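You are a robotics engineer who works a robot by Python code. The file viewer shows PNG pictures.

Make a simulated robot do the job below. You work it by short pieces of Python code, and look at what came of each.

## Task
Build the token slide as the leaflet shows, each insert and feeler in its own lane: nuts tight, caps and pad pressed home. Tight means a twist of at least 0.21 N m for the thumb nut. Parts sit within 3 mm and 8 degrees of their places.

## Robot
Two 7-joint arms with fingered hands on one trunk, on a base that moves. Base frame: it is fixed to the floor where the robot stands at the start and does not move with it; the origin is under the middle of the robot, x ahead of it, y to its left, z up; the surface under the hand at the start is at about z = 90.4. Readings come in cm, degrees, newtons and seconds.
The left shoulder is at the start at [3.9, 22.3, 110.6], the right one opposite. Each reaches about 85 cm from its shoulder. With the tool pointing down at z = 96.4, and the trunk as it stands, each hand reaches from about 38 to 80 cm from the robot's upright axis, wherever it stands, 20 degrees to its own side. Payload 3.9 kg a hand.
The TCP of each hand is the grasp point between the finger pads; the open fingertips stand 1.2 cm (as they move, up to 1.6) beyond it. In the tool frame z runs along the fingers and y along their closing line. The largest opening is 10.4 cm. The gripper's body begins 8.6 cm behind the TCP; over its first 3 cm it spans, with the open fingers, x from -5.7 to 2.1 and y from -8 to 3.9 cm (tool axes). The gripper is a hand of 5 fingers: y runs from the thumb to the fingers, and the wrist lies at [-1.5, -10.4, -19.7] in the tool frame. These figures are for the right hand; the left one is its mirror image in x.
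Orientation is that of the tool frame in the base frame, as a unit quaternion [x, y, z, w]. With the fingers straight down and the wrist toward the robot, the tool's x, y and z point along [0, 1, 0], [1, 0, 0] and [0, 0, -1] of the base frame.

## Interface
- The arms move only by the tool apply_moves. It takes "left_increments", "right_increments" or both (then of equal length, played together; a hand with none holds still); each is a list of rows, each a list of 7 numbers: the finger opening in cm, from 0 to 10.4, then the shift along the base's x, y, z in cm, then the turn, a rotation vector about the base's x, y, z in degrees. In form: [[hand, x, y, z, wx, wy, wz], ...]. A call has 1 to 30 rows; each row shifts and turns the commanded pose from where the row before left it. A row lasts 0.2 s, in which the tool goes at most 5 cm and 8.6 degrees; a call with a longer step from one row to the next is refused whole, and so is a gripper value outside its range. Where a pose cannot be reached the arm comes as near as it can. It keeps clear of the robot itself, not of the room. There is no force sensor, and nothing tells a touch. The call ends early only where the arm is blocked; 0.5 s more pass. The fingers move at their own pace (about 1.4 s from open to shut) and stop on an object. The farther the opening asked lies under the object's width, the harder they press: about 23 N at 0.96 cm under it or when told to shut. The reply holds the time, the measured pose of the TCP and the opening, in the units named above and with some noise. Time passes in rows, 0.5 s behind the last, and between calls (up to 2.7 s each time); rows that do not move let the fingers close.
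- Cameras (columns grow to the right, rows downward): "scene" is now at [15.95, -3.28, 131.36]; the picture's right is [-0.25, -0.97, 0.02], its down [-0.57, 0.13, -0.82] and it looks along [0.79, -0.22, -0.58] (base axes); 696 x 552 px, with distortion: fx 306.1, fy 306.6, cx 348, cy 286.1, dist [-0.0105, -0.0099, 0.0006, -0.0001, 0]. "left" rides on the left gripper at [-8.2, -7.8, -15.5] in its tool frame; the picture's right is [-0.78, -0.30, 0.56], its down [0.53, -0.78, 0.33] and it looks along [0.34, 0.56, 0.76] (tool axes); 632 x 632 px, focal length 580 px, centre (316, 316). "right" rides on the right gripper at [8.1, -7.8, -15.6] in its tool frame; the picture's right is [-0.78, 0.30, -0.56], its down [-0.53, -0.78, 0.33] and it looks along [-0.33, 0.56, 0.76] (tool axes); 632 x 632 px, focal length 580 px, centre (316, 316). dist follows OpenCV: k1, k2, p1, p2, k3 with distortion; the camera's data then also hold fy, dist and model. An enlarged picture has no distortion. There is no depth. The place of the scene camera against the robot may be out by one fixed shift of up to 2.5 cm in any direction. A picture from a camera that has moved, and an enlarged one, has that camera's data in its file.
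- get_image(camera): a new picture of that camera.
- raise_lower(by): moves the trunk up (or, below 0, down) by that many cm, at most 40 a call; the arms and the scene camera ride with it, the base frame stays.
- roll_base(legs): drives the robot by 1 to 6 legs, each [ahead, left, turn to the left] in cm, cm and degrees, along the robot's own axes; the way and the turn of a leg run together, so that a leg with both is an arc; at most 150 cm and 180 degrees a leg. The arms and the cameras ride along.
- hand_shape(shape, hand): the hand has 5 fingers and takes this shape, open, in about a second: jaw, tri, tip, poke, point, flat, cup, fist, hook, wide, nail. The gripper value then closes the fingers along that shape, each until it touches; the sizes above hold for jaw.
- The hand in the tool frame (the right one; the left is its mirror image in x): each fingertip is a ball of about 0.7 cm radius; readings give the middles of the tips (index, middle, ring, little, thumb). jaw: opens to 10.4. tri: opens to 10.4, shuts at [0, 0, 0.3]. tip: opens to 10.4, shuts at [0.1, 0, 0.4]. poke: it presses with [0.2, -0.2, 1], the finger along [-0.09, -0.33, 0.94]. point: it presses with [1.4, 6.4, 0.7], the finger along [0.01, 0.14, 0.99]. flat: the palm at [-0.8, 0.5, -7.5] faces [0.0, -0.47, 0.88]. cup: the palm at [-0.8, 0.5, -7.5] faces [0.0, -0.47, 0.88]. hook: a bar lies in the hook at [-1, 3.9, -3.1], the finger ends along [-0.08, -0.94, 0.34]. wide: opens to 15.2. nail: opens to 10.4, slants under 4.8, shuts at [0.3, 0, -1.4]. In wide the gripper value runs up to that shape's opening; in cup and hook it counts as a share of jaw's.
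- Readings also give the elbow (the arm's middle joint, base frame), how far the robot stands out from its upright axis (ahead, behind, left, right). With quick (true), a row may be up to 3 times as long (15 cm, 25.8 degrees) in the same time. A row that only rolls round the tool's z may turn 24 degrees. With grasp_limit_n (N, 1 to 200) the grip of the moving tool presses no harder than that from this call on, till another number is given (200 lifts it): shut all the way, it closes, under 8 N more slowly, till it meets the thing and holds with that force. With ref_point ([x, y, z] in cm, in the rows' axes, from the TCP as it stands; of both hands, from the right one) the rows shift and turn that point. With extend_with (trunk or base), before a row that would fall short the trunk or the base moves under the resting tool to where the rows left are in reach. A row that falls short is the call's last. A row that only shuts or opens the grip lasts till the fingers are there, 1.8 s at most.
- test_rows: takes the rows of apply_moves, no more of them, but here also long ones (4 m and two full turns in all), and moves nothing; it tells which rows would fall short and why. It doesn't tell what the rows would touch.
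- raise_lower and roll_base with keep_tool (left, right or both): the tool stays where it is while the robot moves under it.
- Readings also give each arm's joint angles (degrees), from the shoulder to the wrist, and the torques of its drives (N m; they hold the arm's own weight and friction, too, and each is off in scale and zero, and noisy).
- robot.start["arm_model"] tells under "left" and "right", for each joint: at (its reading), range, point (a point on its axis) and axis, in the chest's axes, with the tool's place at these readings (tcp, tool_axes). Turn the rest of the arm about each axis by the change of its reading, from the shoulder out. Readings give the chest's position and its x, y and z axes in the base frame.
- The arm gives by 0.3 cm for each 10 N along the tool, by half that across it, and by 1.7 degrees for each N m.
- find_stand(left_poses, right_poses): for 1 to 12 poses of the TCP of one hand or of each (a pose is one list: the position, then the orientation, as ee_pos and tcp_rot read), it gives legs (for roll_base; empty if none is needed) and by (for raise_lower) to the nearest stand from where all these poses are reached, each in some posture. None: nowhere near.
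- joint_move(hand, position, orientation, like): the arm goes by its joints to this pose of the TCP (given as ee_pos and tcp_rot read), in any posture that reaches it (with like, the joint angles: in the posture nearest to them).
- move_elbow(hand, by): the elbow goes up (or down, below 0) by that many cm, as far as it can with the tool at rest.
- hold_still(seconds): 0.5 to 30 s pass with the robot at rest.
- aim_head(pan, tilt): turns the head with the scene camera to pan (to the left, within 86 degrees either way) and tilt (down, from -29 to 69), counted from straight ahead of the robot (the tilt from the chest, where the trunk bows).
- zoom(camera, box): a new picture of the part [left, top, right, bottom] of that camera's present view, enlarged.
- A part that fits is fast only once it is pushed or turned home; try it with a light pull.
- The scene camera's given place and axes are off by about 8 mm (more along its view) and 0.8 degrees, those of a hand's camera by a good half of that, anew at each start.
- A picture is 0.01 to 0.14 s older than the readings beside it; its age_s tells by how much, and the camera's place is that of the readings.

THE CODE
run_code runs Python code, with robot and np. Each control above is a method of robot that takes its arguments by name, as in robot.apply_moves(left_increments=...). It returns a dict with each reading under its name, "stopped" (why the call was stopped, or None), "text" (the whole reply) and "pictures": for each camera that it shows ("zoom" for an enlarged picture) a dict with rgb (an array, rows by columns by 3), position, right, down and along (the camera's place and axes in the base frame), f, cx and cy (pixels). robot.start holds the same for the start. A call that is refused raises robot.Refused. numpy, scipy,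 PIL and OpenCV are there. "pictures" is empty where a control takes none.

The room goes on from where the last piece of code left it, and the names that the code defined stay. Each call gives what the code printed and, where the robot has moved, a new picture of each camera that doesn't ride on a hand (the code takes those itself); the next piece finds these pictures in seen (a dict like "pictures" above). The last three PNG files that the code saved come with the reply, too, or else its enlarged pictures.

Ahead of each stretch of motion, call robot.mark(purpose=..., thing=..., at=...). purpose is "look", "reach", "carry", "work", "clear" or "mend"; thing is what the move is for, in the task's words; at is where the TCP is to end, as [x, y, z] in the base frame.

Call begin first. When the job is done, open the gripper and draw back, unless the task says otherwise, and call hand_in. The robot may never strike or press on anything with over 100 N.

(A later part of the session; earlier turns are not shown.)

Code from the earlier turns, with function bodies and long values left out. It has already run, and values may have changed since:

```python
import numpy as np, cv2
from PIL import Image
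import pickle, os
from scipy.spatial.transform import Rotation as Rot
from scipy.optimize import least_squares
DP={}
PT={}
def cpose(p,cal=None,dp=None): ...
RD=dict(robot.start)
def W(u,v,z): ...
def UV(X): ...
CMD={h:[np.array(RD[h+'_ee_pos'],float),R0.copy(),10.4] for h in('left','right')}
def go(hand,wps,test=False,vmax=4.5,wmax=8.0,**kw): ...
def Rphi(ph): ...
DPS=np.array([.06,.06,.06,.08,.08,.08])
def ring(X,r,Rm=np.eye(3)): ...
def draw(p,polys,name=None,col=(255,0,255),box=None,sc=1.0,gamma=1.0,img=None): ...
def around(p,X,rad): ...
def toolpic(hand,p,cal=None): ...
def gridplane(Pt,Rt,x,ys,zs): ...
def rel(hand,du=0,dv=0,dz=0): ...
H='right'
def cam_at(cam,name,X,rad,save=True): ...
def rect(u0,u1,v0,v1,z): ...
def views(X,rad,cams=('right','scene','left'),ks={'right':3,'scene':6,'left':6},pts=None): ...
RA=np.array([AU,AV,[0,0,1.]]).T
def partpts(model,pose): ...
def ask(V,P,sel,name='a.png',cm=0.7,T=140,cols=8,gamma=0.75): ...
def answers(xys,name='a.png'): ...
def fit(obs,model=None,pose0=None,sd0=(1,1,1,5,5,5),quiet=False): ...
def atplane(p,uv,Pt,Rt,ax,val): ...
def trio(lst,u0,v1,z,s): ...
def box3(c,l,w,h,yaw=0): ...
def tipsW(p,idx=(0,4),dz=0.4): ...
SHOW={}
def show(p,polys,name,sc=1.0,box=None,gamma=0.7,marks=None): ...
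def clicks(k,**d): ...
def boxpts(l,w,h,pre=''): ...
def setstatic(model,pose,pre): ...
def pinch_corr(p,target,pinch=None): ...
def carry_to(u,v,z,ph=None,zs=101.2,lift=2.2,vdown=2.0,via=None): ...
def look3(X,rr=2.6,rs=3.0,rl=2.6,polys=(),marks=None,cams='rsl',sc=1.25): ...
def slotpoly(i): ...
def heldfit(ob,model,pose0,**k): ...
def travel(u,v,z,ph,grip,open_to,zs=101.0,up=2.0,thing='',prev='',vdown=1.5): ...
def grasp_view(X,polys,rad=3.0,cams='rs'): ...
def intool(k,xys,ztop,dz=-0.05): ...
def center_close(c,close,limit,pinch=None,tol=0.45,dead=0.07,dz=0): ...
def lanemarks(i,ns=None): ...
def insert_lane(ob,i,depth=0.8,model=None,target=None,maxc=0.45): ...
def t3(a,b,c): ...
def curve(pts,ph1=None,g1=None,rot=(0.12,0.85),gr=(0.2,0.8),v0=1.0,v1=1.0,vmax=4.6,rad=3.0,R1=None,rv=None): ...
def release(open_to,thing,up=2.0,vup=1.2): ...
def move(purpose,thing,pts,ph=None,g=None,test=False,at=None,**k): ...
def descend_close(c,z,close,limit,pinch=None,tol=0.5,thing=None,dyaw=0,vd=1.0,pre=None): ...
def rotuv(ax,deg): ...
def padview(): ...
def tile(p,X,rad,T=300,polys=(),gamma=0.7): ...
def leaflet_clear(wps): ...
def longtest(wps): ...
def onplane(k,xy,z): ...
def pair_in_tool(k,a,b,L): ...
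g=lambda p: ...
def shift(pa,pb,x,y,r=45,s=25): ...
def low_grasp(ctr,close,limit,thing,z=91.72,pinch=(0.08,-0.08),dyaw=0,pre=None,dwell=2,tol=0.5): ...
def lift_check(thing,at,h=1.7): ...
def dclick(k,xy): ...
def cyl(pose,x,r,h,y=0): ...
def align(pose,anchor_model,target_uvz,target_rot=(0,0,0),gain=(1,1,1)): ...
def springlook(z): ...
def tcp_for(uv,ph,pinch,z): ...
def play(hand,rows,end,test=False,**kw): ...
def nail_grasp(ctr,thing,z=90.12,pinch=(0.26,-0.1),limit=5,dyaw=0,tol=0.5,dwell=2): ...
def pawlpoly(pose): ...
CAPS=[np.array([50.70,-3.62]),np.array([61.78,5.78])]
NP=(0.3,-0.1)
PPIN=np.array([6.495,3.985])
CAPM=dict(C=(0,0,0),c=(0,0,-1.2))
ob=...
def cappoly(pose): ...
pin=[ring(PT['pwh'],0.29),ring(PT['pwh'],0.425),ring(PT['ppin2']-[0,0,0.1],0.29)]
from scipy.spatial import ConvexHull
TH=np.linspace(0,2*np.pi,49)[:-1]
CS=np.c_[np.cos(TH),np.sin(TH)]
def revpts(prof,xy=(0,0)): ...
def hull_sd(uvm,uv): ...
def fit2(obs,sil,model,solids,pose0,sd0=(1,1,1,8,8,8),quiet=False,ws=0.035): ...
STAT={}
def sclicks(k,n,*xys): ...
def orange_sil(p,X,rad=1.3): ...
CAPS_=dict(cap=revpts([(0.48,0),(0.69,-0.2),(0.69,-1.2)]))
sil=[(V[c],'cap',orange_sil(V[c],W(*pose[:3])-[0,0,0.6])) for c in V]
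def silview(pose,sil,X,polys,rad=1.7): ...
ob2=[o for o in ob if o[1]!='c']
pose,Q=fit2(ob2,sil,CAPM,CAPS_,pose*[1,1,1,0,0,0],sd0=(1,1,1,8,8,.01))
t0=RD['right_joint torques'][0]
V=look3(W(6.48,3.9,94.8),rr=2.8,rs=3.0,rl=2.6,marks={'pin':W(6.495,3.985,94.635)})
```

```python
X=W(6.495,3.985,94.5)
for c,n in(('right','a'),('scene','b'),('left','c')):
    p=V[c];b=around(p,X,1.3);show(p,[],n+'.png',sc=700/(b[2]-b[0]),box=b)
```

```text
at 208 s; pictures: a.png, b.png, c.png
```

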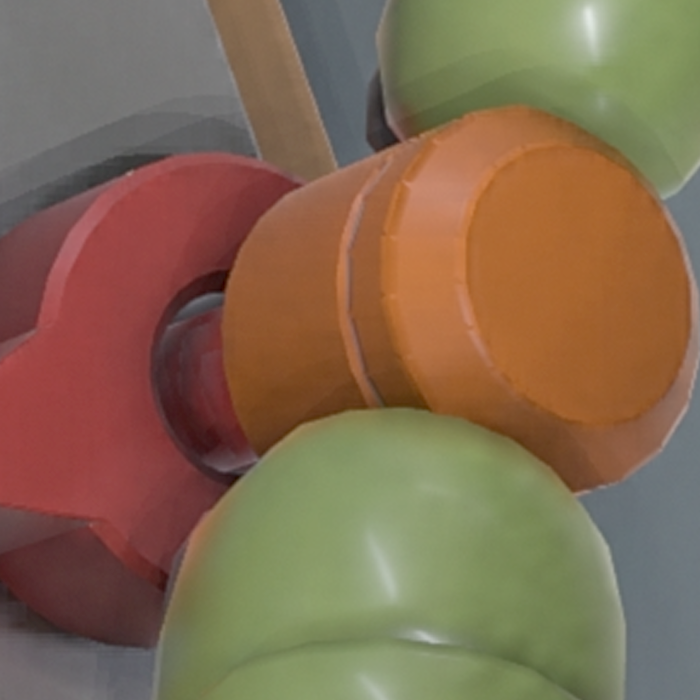

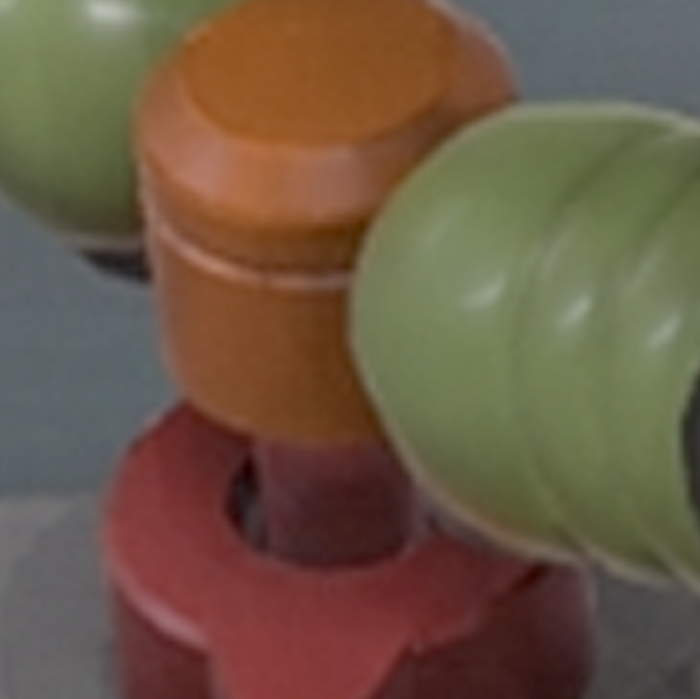

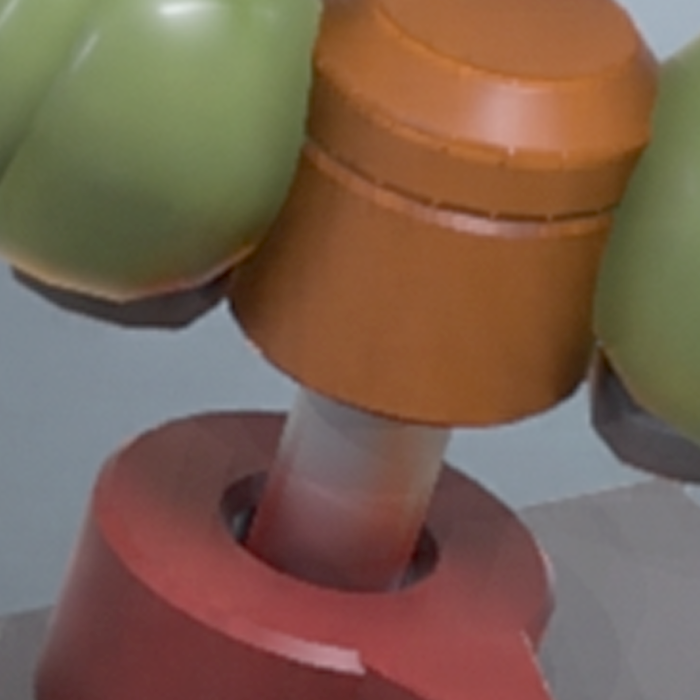

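```python
STAT['ppin']=revpts([(0.305,92.9),(0.305,94.5)],PPIN);STAT['ppin']=np.array([W(*x) for x in STAT['ppin']])
sil=[(V[c],'cap',orange_sil(V[c],W(6.5,3.98,95.3))) for c in V]
sil+=sclicks('c','ppin',(297,392),(275,460),(250,535),(450,432),(432,490),(412,545))+sclicks('b','ppin',(254,450),(264,520),(421,500))+sclicks('a','ppin',(175,325),(215,308),(228,468))
ob=clicks('a',pwh=(250,378))[:0]+clicks('b',pwh=(330,505))+clicks('c',pwh=(329,532))
pose,Q=fit2(ob,sil,CAPM,CAPS_,[6.5,3.98,95.88,0,0,0],sd0=(1,1,0.1,2,2,1));print(Q)
silview(pose,sil,W(6.5,3.98,95),cappoly(pose))
```

```text
pose [ 6.57   4.068 95.71   0.936 -2.126 -0.042] sd [0.02  0.031 0.024 1.516 1.2   0.997]
res s.pwh:0.05 l.pwh:0.02 | sil r.cap(60):-0.005/0.025 s.cap(69):-0.012/0.031 l.cap(53):-0.006/0.014 l.ppin(6):-0.011/0.003 s.ppin(3):-0.008/0.008 r.ppin(3):-0.012/0.003
{'C': array([ 6.57 ,  4.068, 95.71 ]), 'c': array([ 6.615,  4.088, 94.511])}
at 208 s; pictures: d.png
```

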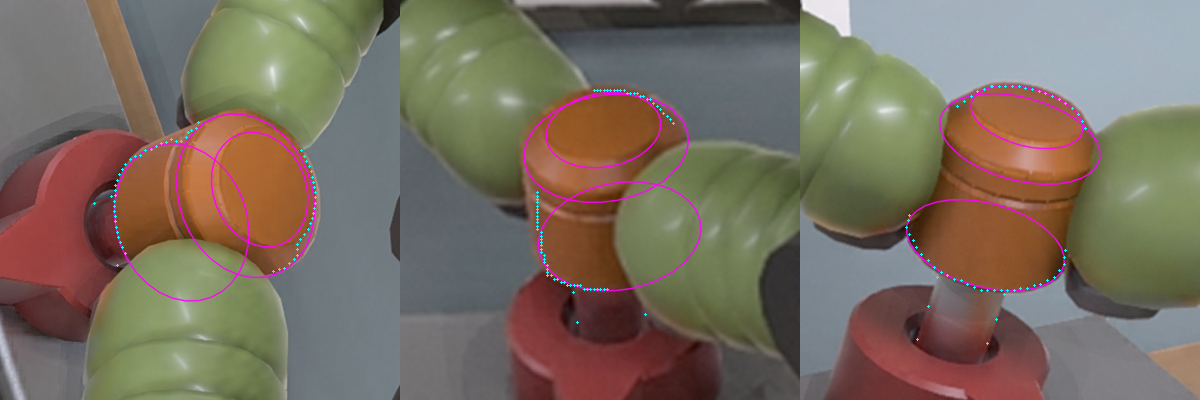

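```python
t0=RD['right_joint torques'][0]
go(H,[(rel(H,-0.05,-0.03,-0.15),None,None,0.2),(rel(H,-0.05,-0.03,-0.6),None,None,0.2)])
print(RD['right_joint torques'][0]-t0,RD['right_fingertips'][0],RD['right_fingertips'][4],UV(CMD[H][0]))
V=look3(W(6.48,3.9,94.5),rr=2.8,rs=3.0,rl=2.6,marks={'pin':W(6.495,3.985,94.635)})
```

```text
t 209.3 uvz [ 6.641  4.413 93.57 ] err [-0.072  0.071 -0.23 ] rot err [-0.1   0.05 -0.04] grip 1.03 q [119.7, 29.8, -118.9, 95.3, 88.6, -40.2, 35.7] chest [3.61, 18.7, 111.1]
0.7300000000000004 [0.34, 1.13, -1.36] [0.34, -1.27, -1.5] [ 6.696  4.498 93.8  ]
at 209 s; pictures: scene, a.png, b.png, c.png
```

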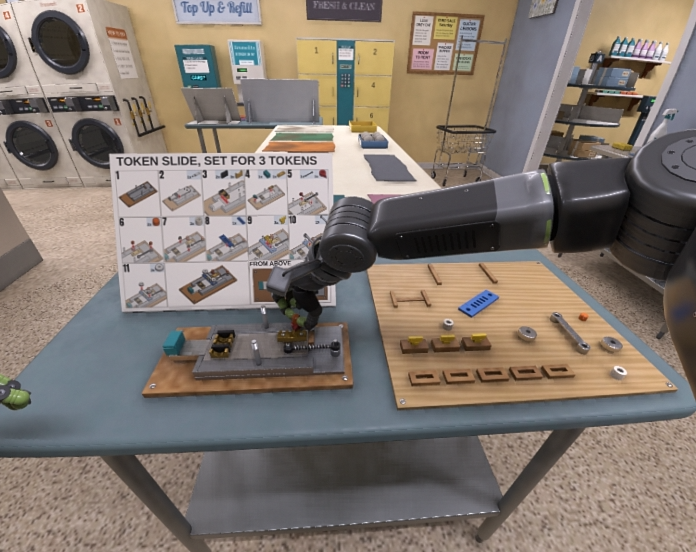

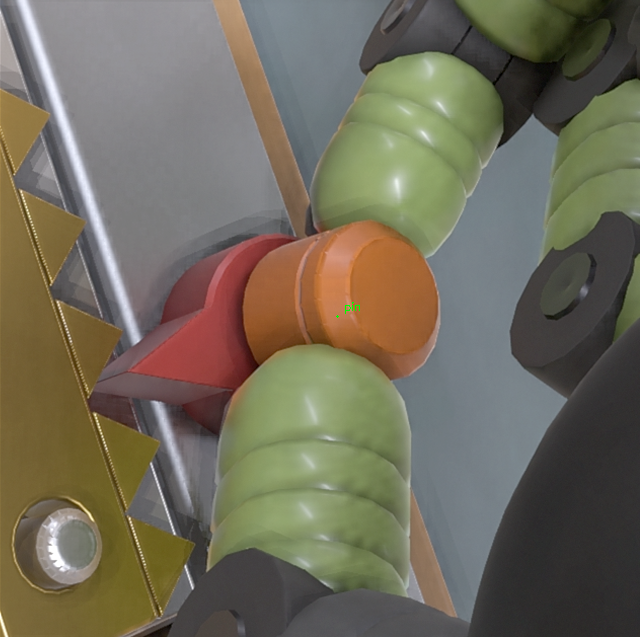

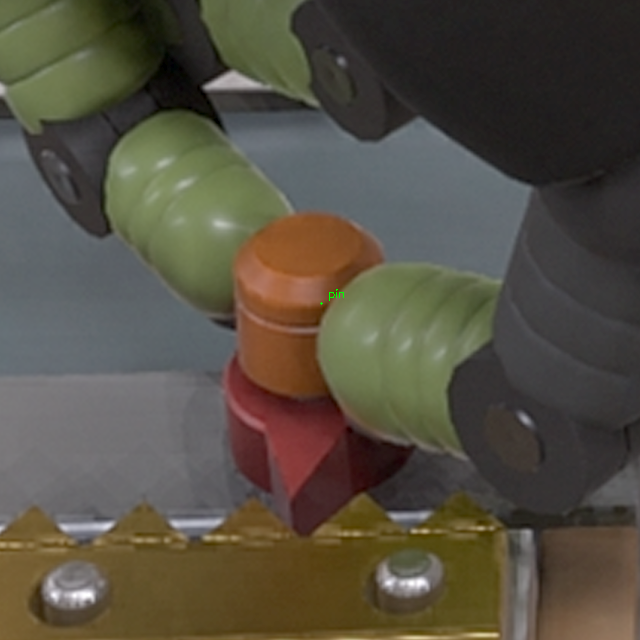

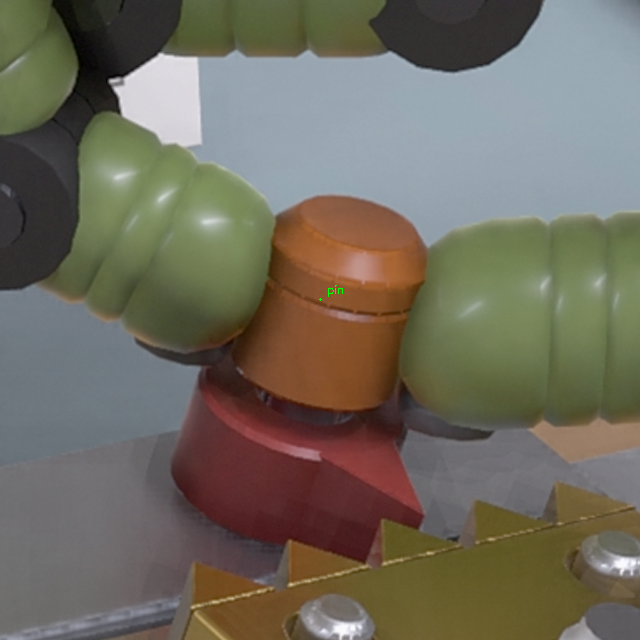

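```python
robot.mark(purpose='clear',thing='orange cap',at=[float(x) for x in rel(H,0,0,1.8)])
go(H,[(rel(H,0,0,0.1),None,2.3),(None,None,None),(rel(H,0,0,1.8),None,None,0.9)])
print(RD['right_joint torques'][0],RD['right_fingertips'][0],RD['right_fingertips'][4],UV(CMD[H][0]))
V=look3(W(6.48,3.9,94.5),rr=2.8,rs=3.0,rl=2.6,marks={'pin':W(6.495,3.985,94.635)})
```

```text
t 210.6 uvz [ 6.745  4.454 95.48 ] err [-0.052 -0.039 -0.12 ] rot err [ 0.    0.   -0.04] grip 2.3 q [120.9, 30.3, -117.4, 95.0, 90.8, -42.2, 33.9] chest [3.62, 18.7, 111.1]
15.55 [0.21, 1.78, -1.34] [0.27, -1.91, -1.45] [ 6.696  4.498 95.6  ]
at 211 s; pictures: scene, a.png, b.png, c.png
```

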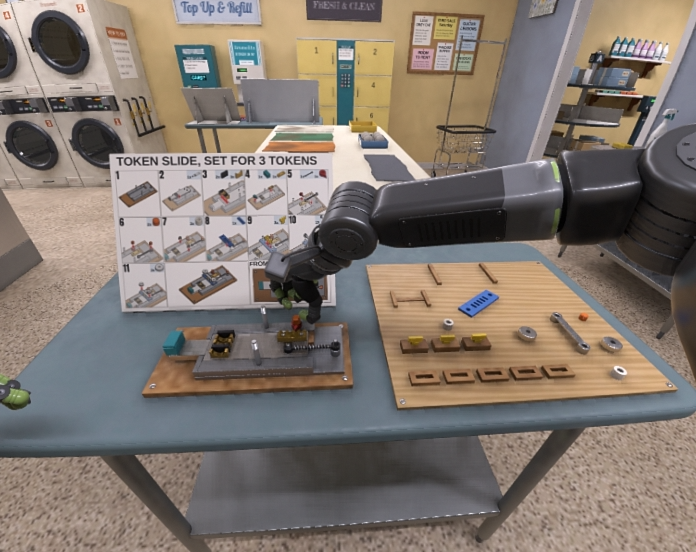

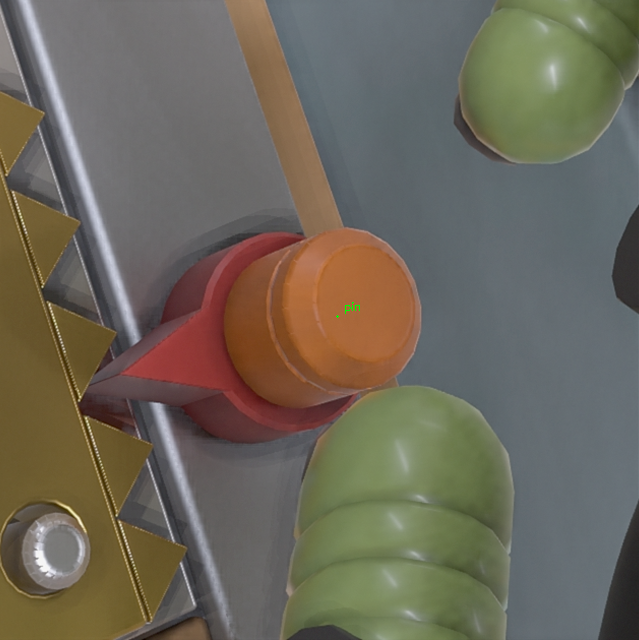

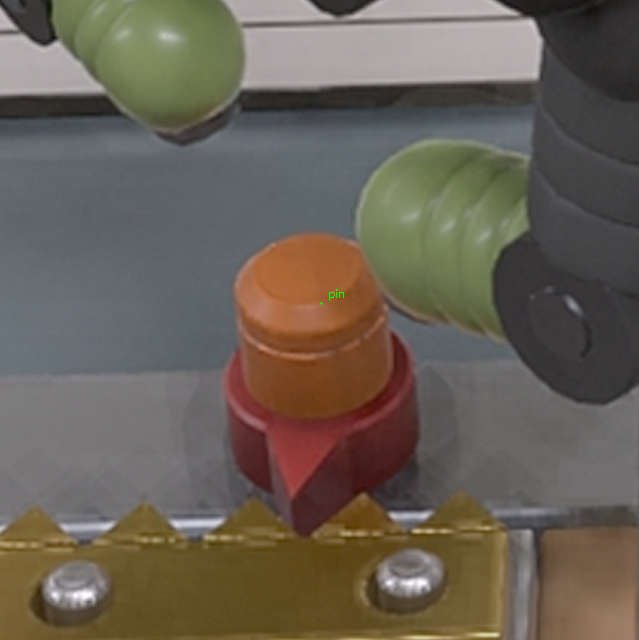

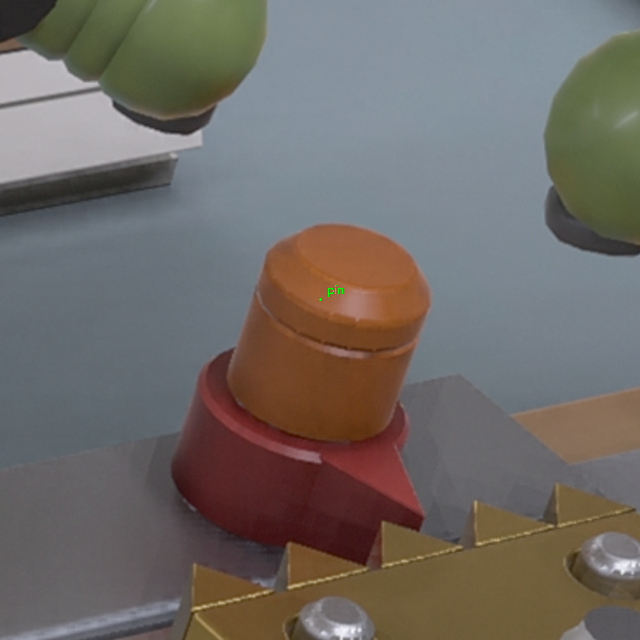

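```python
P=CMD[H][0].copy()
robot.mark(purpose='work',thing='orange cap',at=[float(P[0]),float(P[1]),94.3])
go(H,[(None,None,0.0),(np.r_[P[:2],95.0],None,None,0.4)],grasp_limit_n=200)
t0=RD['right_joint torques'];print(t0,RD['right_fingertips'][0],RD['right_fingertips'][4])
go(H,[(np.r_[P[:2],94.3],None,None,0.25)])
print(np.array(RD['right_joint torques'])-t0,RD['right_fingertips'][0],RD['right_fingertips'][4])
V=look3(W(6.48,3.9,94.5),rr=2.8,rs=3.0,rl=2.6,marks={'pin':W(6.495,3.985,94.635)})
```

```text
t 212.6 uvz [ 6.704  4.456 94.75 ] err [-0.042  0.001 -0.25 ] rot err [-0.1   0.05 -0.04] grip 0.03 q [120.4, 30.2, -117.7, 95.2, 89.9, -41.7, 34.6] chest [3.62, 18.7, 111.1]
[16.27, 0.71, 6.62, -1.68, -0.11, 0.72, 0.02] [0.43, 0.24, -1.37] [0.15, -0.69, -1.62]
t 213.7 uvz [ 6.784  4.411 94.69 ] err [-0.102 -0.069  0.39 ] rot err [ 0.2  -0.11  0.01] grip 0.03 q [120.0, 30.2, -117.7, 95.2, 89.3, -41.2, 34.9] chest [3.55, 18.73, 110.99]
[-4.23 -0.28 -2.66  1.14  0.34 -0.7  -0.12] [0.36, 0.32, -1.32] [0.26, -0.58, -1.57]
at 214 s; pictures: scene, a.png, b.png, c.png
```

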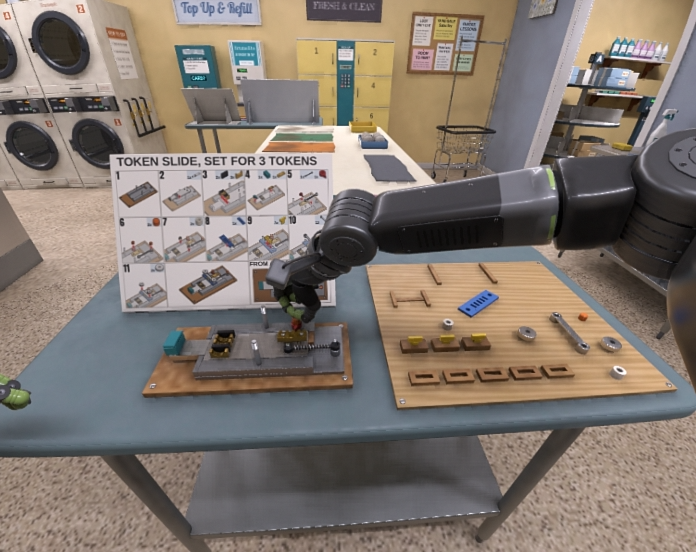

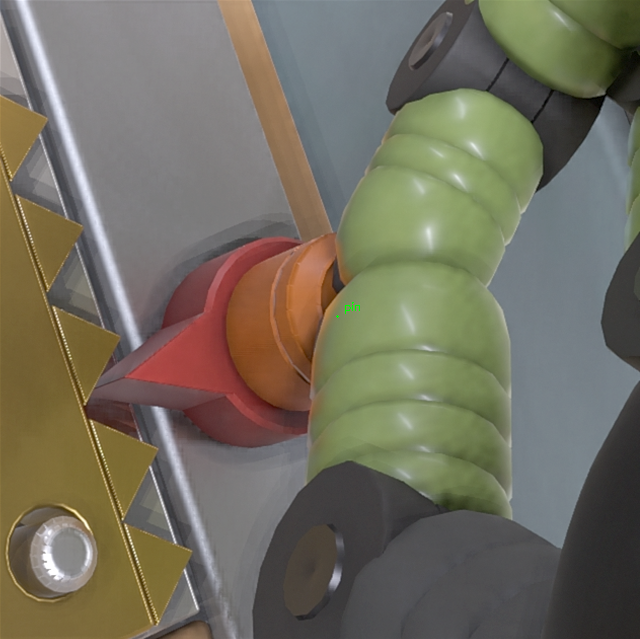

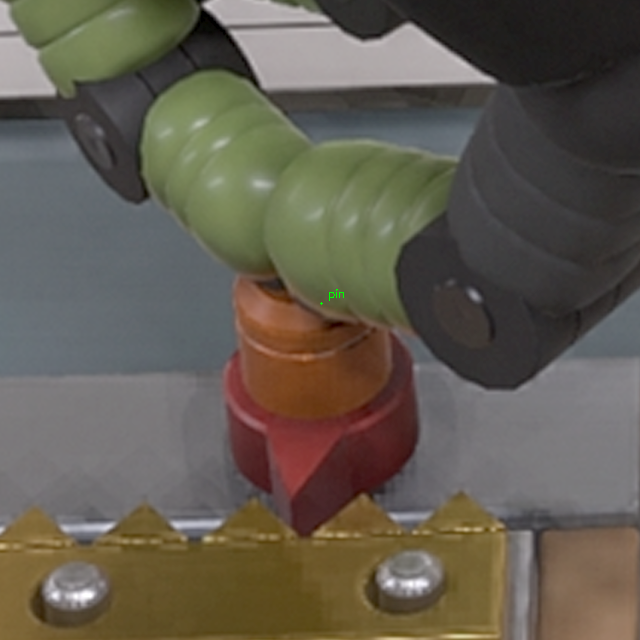

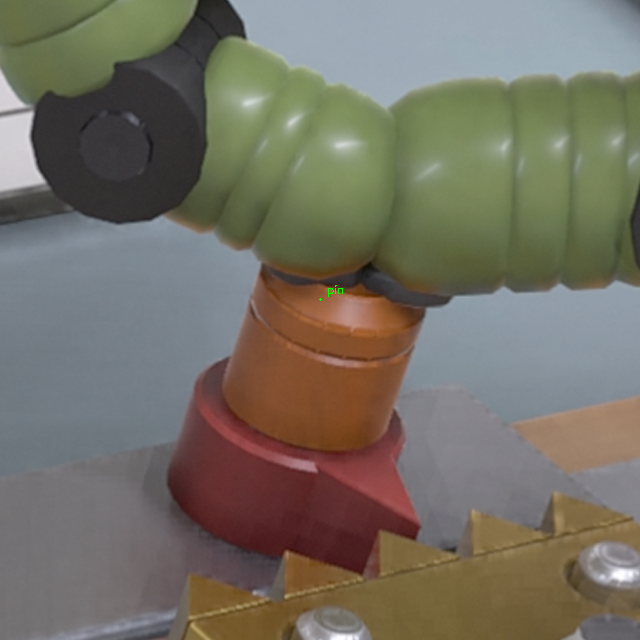

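```python
go(H,[(np.r_[P[:2],94.0],None,None,0.3)])
print(np.array(RD['right_joint torques'])-t0,RD['right_fingertips'][0],RD['right_fingertips'][4])
V=look3(W(6.48,3.9,94.5),rr=2.8,rs=3.0,rl=2.6,cams='l');os.replace('c.png','d.png')
go(H,[(np.r_[P[:2],95.15],None,None,0.6),(None,None,2.3),(np.r_[P[:2],93.85],None,None,0.6)])
V=look3(W(6.48,3.9,94.5),rr=2.8,rs=3.0,rl=2.6,cams='rl')
```

```text
t 214.2 uvz [ 6.782  4.421 94.67 ] err [-0.092 -0.069  0.67 ] rot err [ 0.35 -0.32  0.01] grip 0.03 q [119.9, 30.3, -117.7, 95.3, 89.0, -41.0, 35.1] chest [3.5, 18.72, 110.99]
[-6.84 -1.03 -4.21  1.88  0.39 -0.84 -0.07] [0.53, 0.29, -1.46] [0.23, -0.69, -1.65]
t 216.4 uvz [ 6.698  4.384 93.59 ] err [-0.112  0.021 -0.26 ] rot err [-0.15  0.21  0.01] grip 2.2 q [119.8, 30.0, -118.9, 95.6, 88.5, -40.2, 35.7] chest [3.57, 18.73, 110.85]
at 216 s; pictures: scene, d.png, a.png, c.png
```

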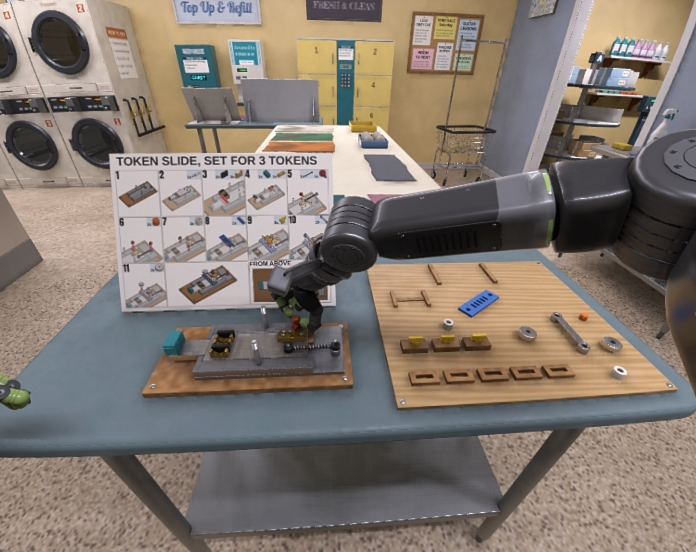

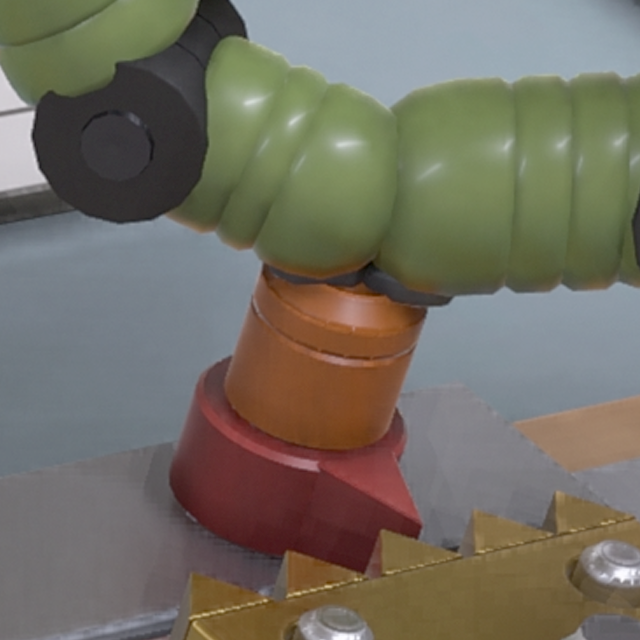

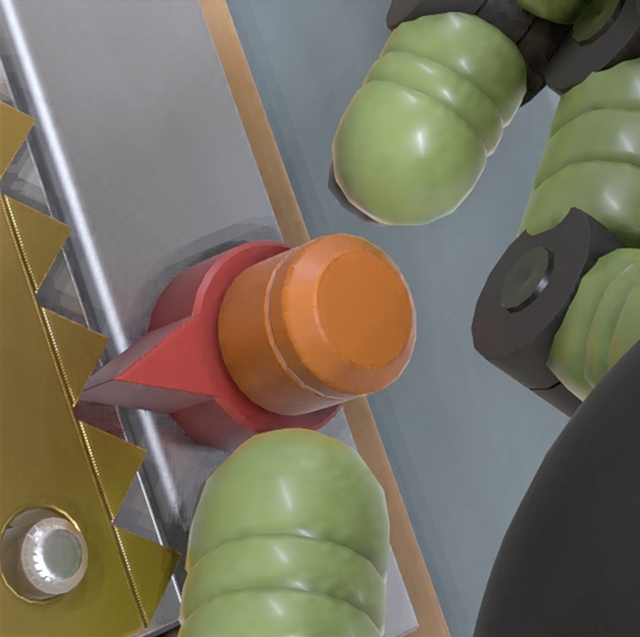

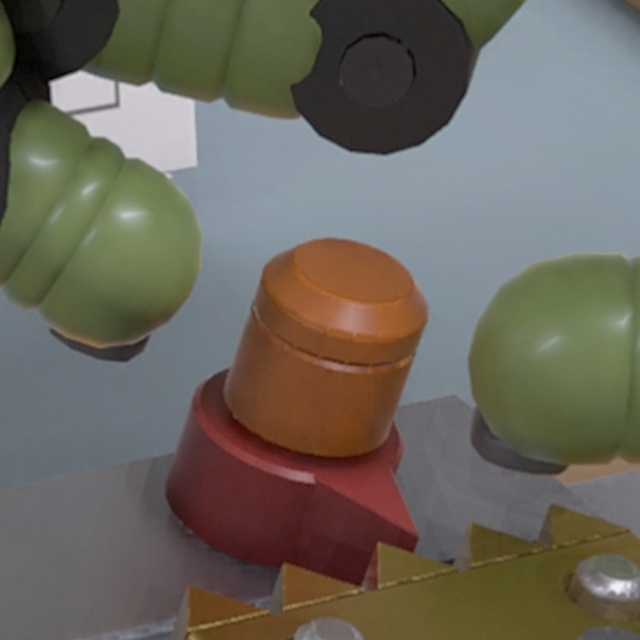

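```python
go(H,[(None,None,0.0),(None,None,None),(None,None,None)],grasp_limit_n=2)
t0=RD['right_joint torques']
go(H,[(rel(H,0,0,0.45),None,None,0.25)])
print(np.array(RD['right_joint torques'])-t0,RD['right_fingertips'][0],RD['right_fingertips'][4])
V=look3(W(6.48,3.9,94.5),rr=2.8,rs=3.0,rl=2.6,cams='rl')
```

```text
t 217.8 uvz [ 6.775  4.562 93.58 ] err [ 0.048 -0.089 -0.27 ] rot err [-0.15  0.21  0.01] grip 1.05 q [119.8, 29.9, -118.9, 95.4, 88.6, -40.3, 35.7] chest [3.6, 18.73, 110.85]
t 218.7 uvz [ 6.666  4.388 94.15 ] err [-0.102  0.051 -0.15 ] rot err [-0.15  0.21  0.01] grip 1.04 q [120.1, 29.9, -118.5, 95.4, 89.2, -40.7, 35.3] chest [3.58, 18.74, 110.85]
[ 0.29  0.96 -0.16 -0.58 -0.11 -0.07 -0.03] [0.28, 1.13, -1.45] [0.34, -1.39, -1.51]
at 219 s; pictures: scene, a.png, c.png
```

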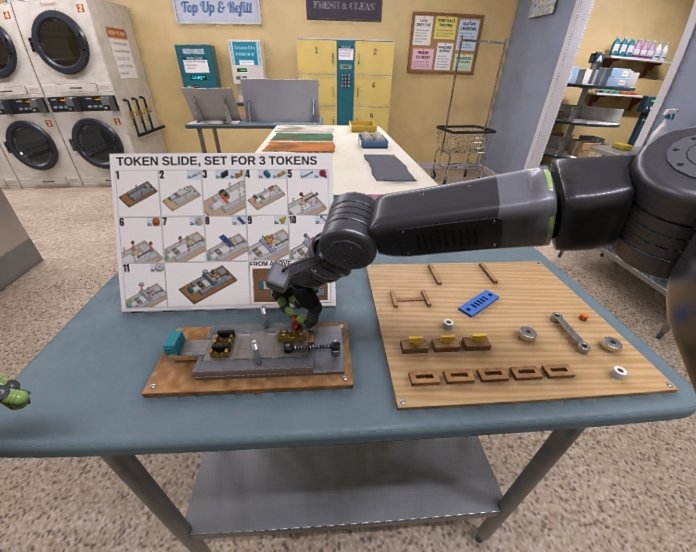

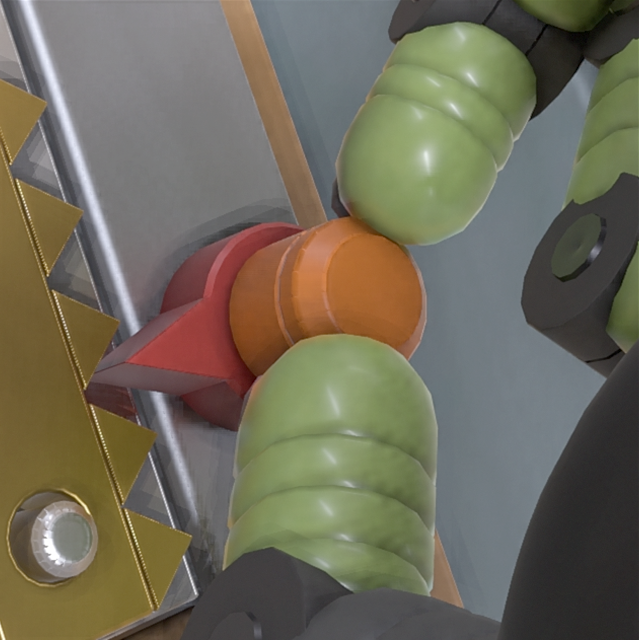

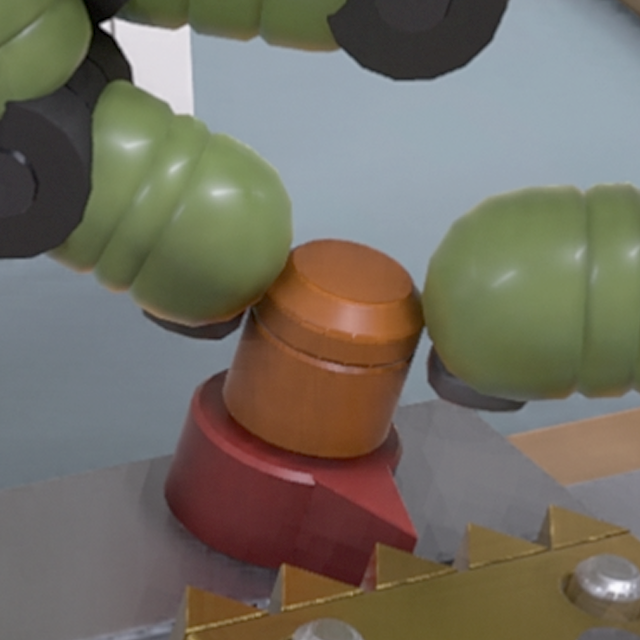

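```python
print(CAPS)
T=tcp_for((61.78,5.78),45,NP,92.6);print(T)
print(longtest([(W(*T),Rphi(45)),(W(T[0],T[1],90.1),Rphi(45))]))
```

```text
[array([50.7 , -3.62]), array([61.78,  5.78])]
[61.921  6.063 92.6  ]
every row is in reach
right fingertips at the last pose, as now bent (base frame): [[51.5, -41.6, 91.3], [51.0, -43.4, 95.0], [51.6, -44.9, 95.8], [52.1, -45.9, 96.4], [49.5, -43.0, 91.4]]
None
at 219 s; pictures: scene
```

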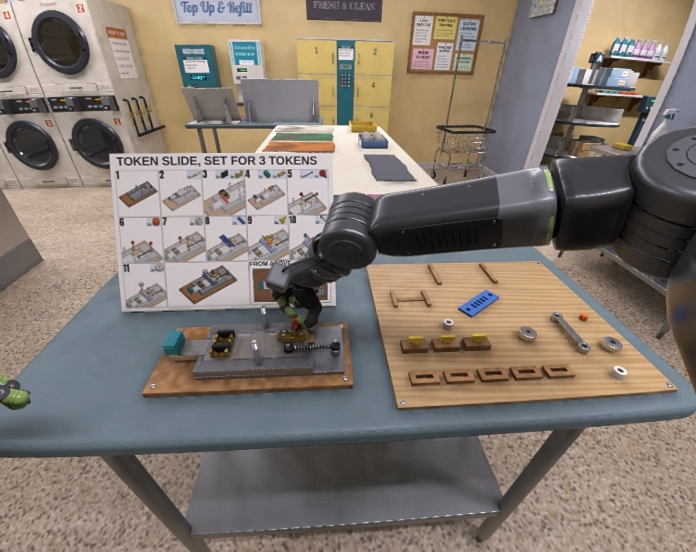

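```python
release(2.4,'orange cap',up=1.8,vup=0.9)
s=UV(CMD[H][0])
move('reach','orange cap',[(s[0]+1.5,s[1],98.0),(T[0]-5,T[1],97.5),(T[0],T[1],95.0),(T[0],T[1],92.6)],45,2.4,at=(T[0],T[1],90.15),v1=0.8)
X=W(61.78,5.78,91.2)
V=grasp_view(X,[ring(W(61.78,5.78,91.72),0.48),ring(W(61.78,5.78,90.52),0.69)],rad=3.2)
```

```text
t 220.3 uvz [ 6.692  4.362 95.86 ] err [-0.132  0.031 -0.24 ] rot err [-0.1   0.05  0.01] grip 2.38 q [121.3, 30.3, -117.0, 95.0, 91.3, -42.8, 33.6] chest [3.55, 18.73, 110.85]
t 224.8 uvz [62.093  6.076 92.3  ] err [-0.02  -0.171 -0.3  ] rot err [-0.05  0.15  0.01] grip 2.38 q [112.6, 77.4, -111.6, 54.1, 128.7, -70.0, -64.5] chest [3.4, 18.56, 111.26]
at 225 s; pictures: scene, a.png, b.png
```

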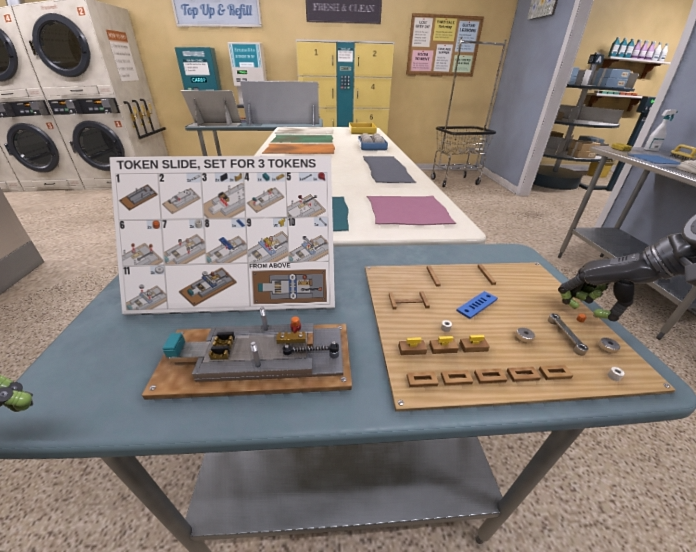

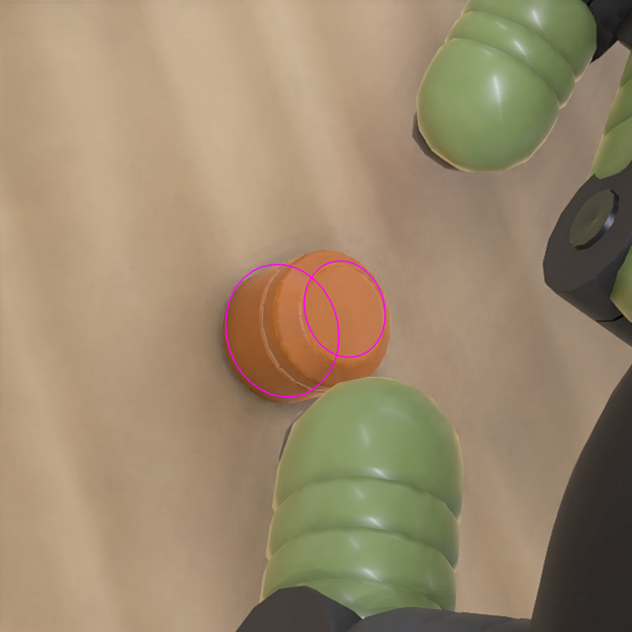

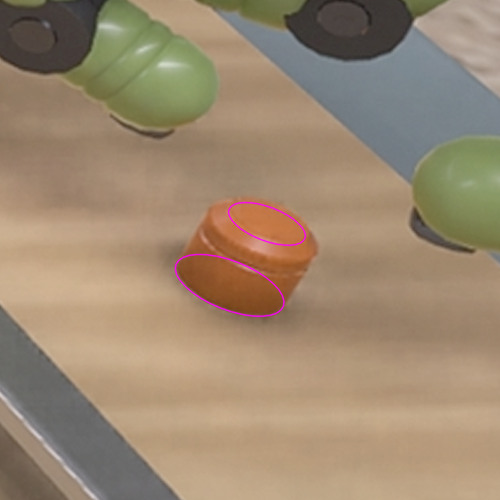

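```python
c=intool('a',[(343,310)],91.72)[0];c2=intool('a',[(343,310)],91.72,dz=-0.25)[0]
nail_grasp((c+c2)/2,'orange cap',z=90.17,pinch=(0.28,-0.1))
lift_check('orange cap',(12.96,-1.38,94),h=1.9)
V=grasp_view(CMD[H][0]+[0,0,0.7],[],rad=3.0)
```

```text
in tool [[0.18, -0.03, 0.83]] mean [ 0.18 -0.03  0.83]
in tool [[0.28, -0.13, 0.63]] mean [ 0.28 -0.13  0.63]
centre by uv [ 0.02  0.05 -0.  ]
t 227.4 uvz [61.989  6.188 90.03 ] err [ 0.066 -0.064 -0.14 ] rot err [ 0.1  -0.05  0.01] grip 1.15 q [108.6, 77.0, -111.4, 53.4, 131.3, -67.3, -66.8] chest [3.4, 18.57, 111.26]
dtorque -0.56 [0.42, 1.08, -1.34] [0.21, -1.42, -1.6]
t 228.6 uvz [62.114  6.07  91.86 ] err [-0.074 -0.164 -0.21 ] rot err [ 0.1  -0.05  0.01] grip 0.94 q [110.7, 77.2, -110.2, 53.6, 128.9, -69.7, -65.0] chest [3.4, 18.55, 111.26]
[0.28, 1.04, -1.45] [0.25, -1.4, -1.46]
at 229 s; pictures: scene, a.png, b.png
```

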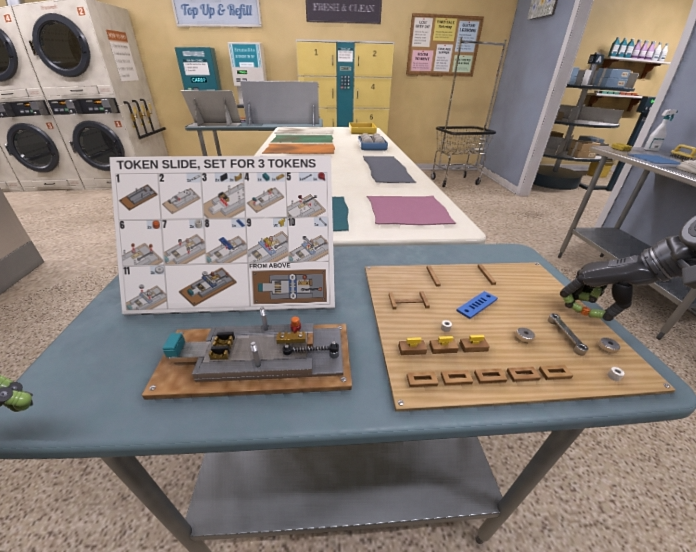

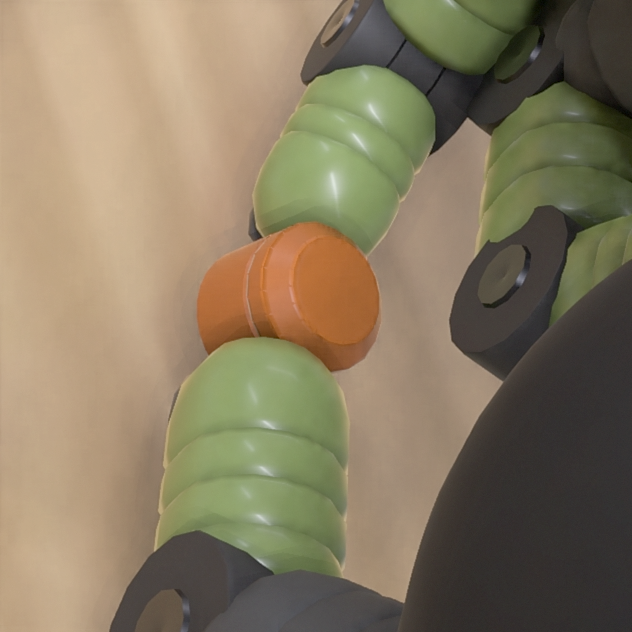

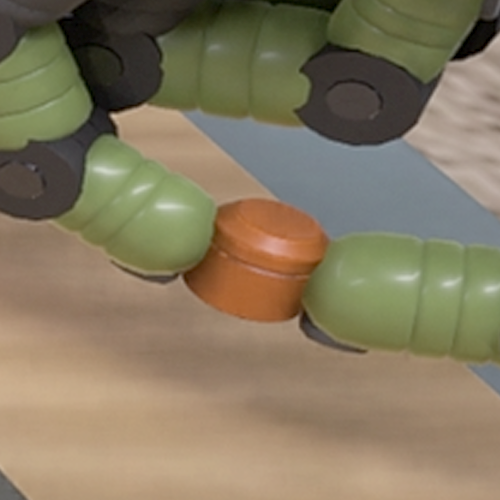

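```python
s=UV(CMD[H][0]);SP=np.array([12.96,-1.38]);T=np.array([13.16,-0.87,94.95])
move('carry','orange cap',[(s[0]-1.0,s[1],97.5),(T[0]+4,T[1],98.2),(T[0],T[1],97.0),tuple(T)],45,None,at=(T[0],T[1],93.8),v1=0.6)
V=look3(W(12.96,-1.38,94.9),rr=2.2,rs=2.4,rl=2.2,marks={'pin':W(12.96,-1.38,94.59)},sc=1)
```

```text
t 232.9 uvz [13.098 -0.937 94.75 ] err [-0.054  0.074 -0.2  ] rot err [-0.1   0.05  0.01] grip 0.92 q [120.0, 45.2, -113.9, 112.4, 80.8, -47.0, 39.3] chest [3.42, 18.66, 111.2]
at 233 s; pictures: scene, a.png, b.png, c.png
```

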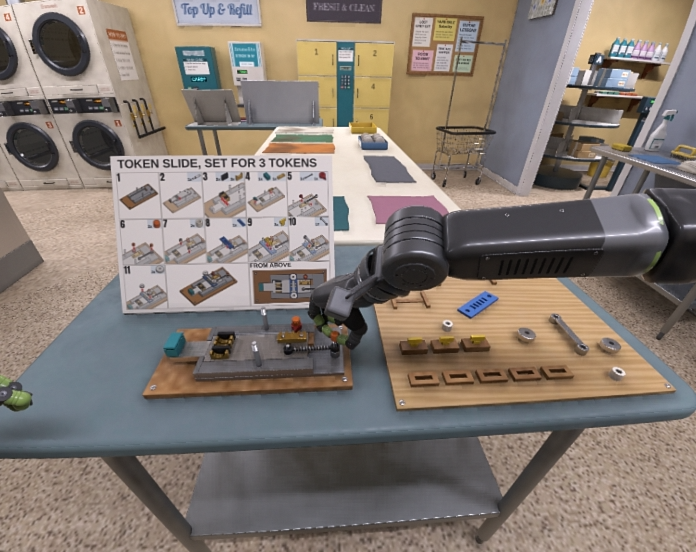

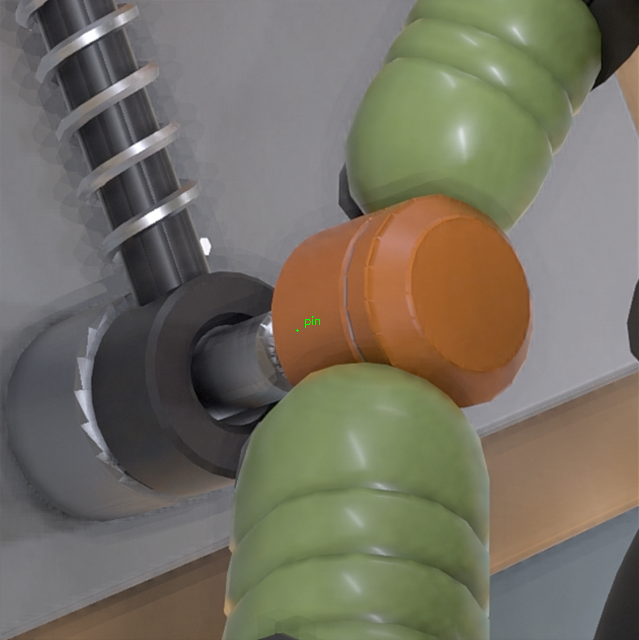

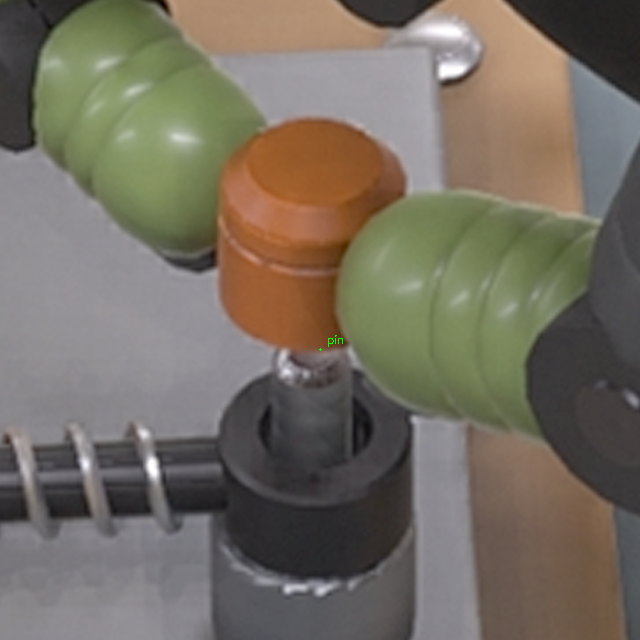

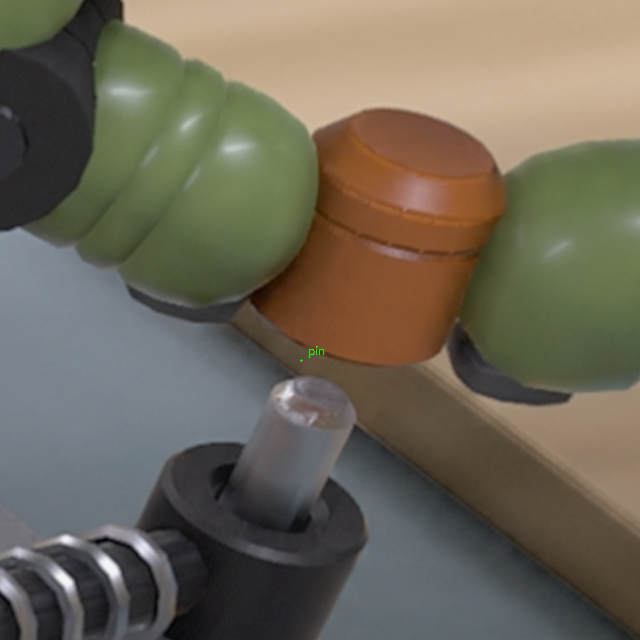

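```python
PT['spin2']=W(12.96,-1.38,94.59);PT['seye']=W(12.96,-1.38,93.68)
STAT['spin']=np.array([W(*x) for x in revpts([(0.305,92.9),(0.305,94.5),(0.22,94.59)],SP)])
sil=[(V[c],'cap',orange_sil(V[c],W(12.96,-1.38,95.8))) for c in V]
sil+=sclicks('c','spin',(262,415),(235,470),(352,430),(325,485))+sclicks('b','spin',(272,380),(272,440),(352,385),(352,440))+sclicks('a','spin',(215,333),(255,316),(225,418),(275,400))
ob=clicks('b',seye=(314,432),spin2=(311,357))+clicks('c',seye=(269,498),spin2=(314,399))+clicks('a',seye=(240,369))
pose,Q=fit2(ob,sil,CAPM,CAPS_,[12.96,-1.38,96.43,0,0,0],sd0=(1,1,0.08,3,3,1));print(Q)
silview(pose,sil,W(12.96,-1.38,95.3),cappoly(pose))
```

```text
pose [12.928 -1.272 96.359  0.309 -1.851  0.055] sd [0.021 0.031 0.019 1.807 1.317 0.997]
res s.seye:0.01 s.spin2:0.06 l.seye:0.06 l.spin2:0.07 r.seye:0.03 | sil r.cap(52):-0.014/0.065 s.cap(78):-0.025/0.016 l.cap(66):-0.006/0.011 l.spin(4):-0.007/0.006 s.spin(4):-0.002/0.009 r.spin(4):-0.004/0.009
{'C': array([12.928, -1.272, 96.359]), 'c': array([12.967, -1.266, 95.16 ])}
at 233 s; pictures: d.png
```

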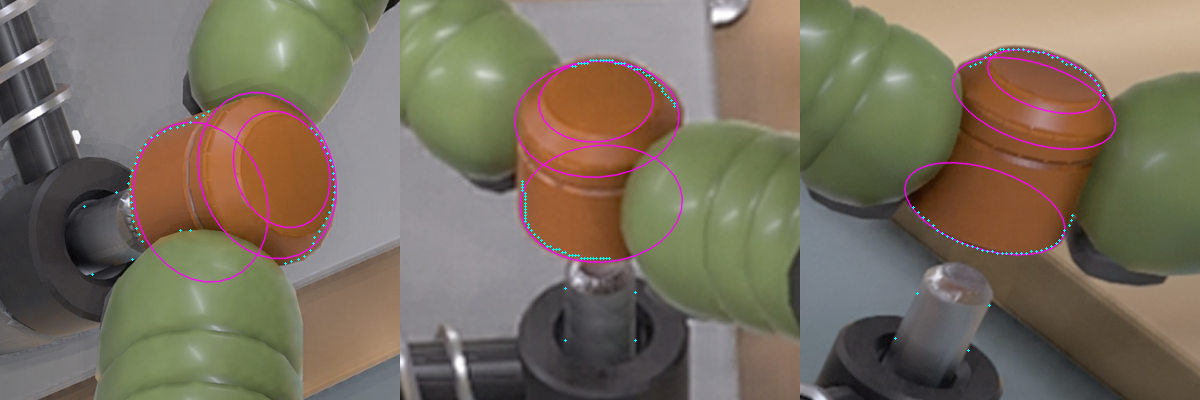

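```python
t0=RD['right_joint torques']
go(H,[(rel(H,0,-0.09,-0.3),None,None,0.3),(rel(H,0,-0.09,-1.1),None,None,0.2)])
print(np.array(RD['right_joint torques'])-t0,RD['right_fingertips'][0],RD['right_fingertips'][4],UV(CMD[H][0]))
V=look3(W(12.96,-1.38,94.5),rr=2.2,rs=2.4,rl=2.2)
```

```text
t 234.3 uvz [13.208 -0.875 93.55 ] err [ 0.075 -0.063 -0.3  ] rot err [-0.15  0.21 -0.14] grip 0.94 q [118.7, 45.3, -114.4, 112.9, 78.7, -46.2, 40.5] chest [3.43, 18.67, 111.2]
[-0.99 -0.46 -0.16  0.14  0.03 -0.01  0.08] [0.38, 1.1, -1.48] [0.32, -1.35, -1.53] [13.16 -0.96 93.85]
at 234 s; pictures: scene, a.png, b.png, c.png
```

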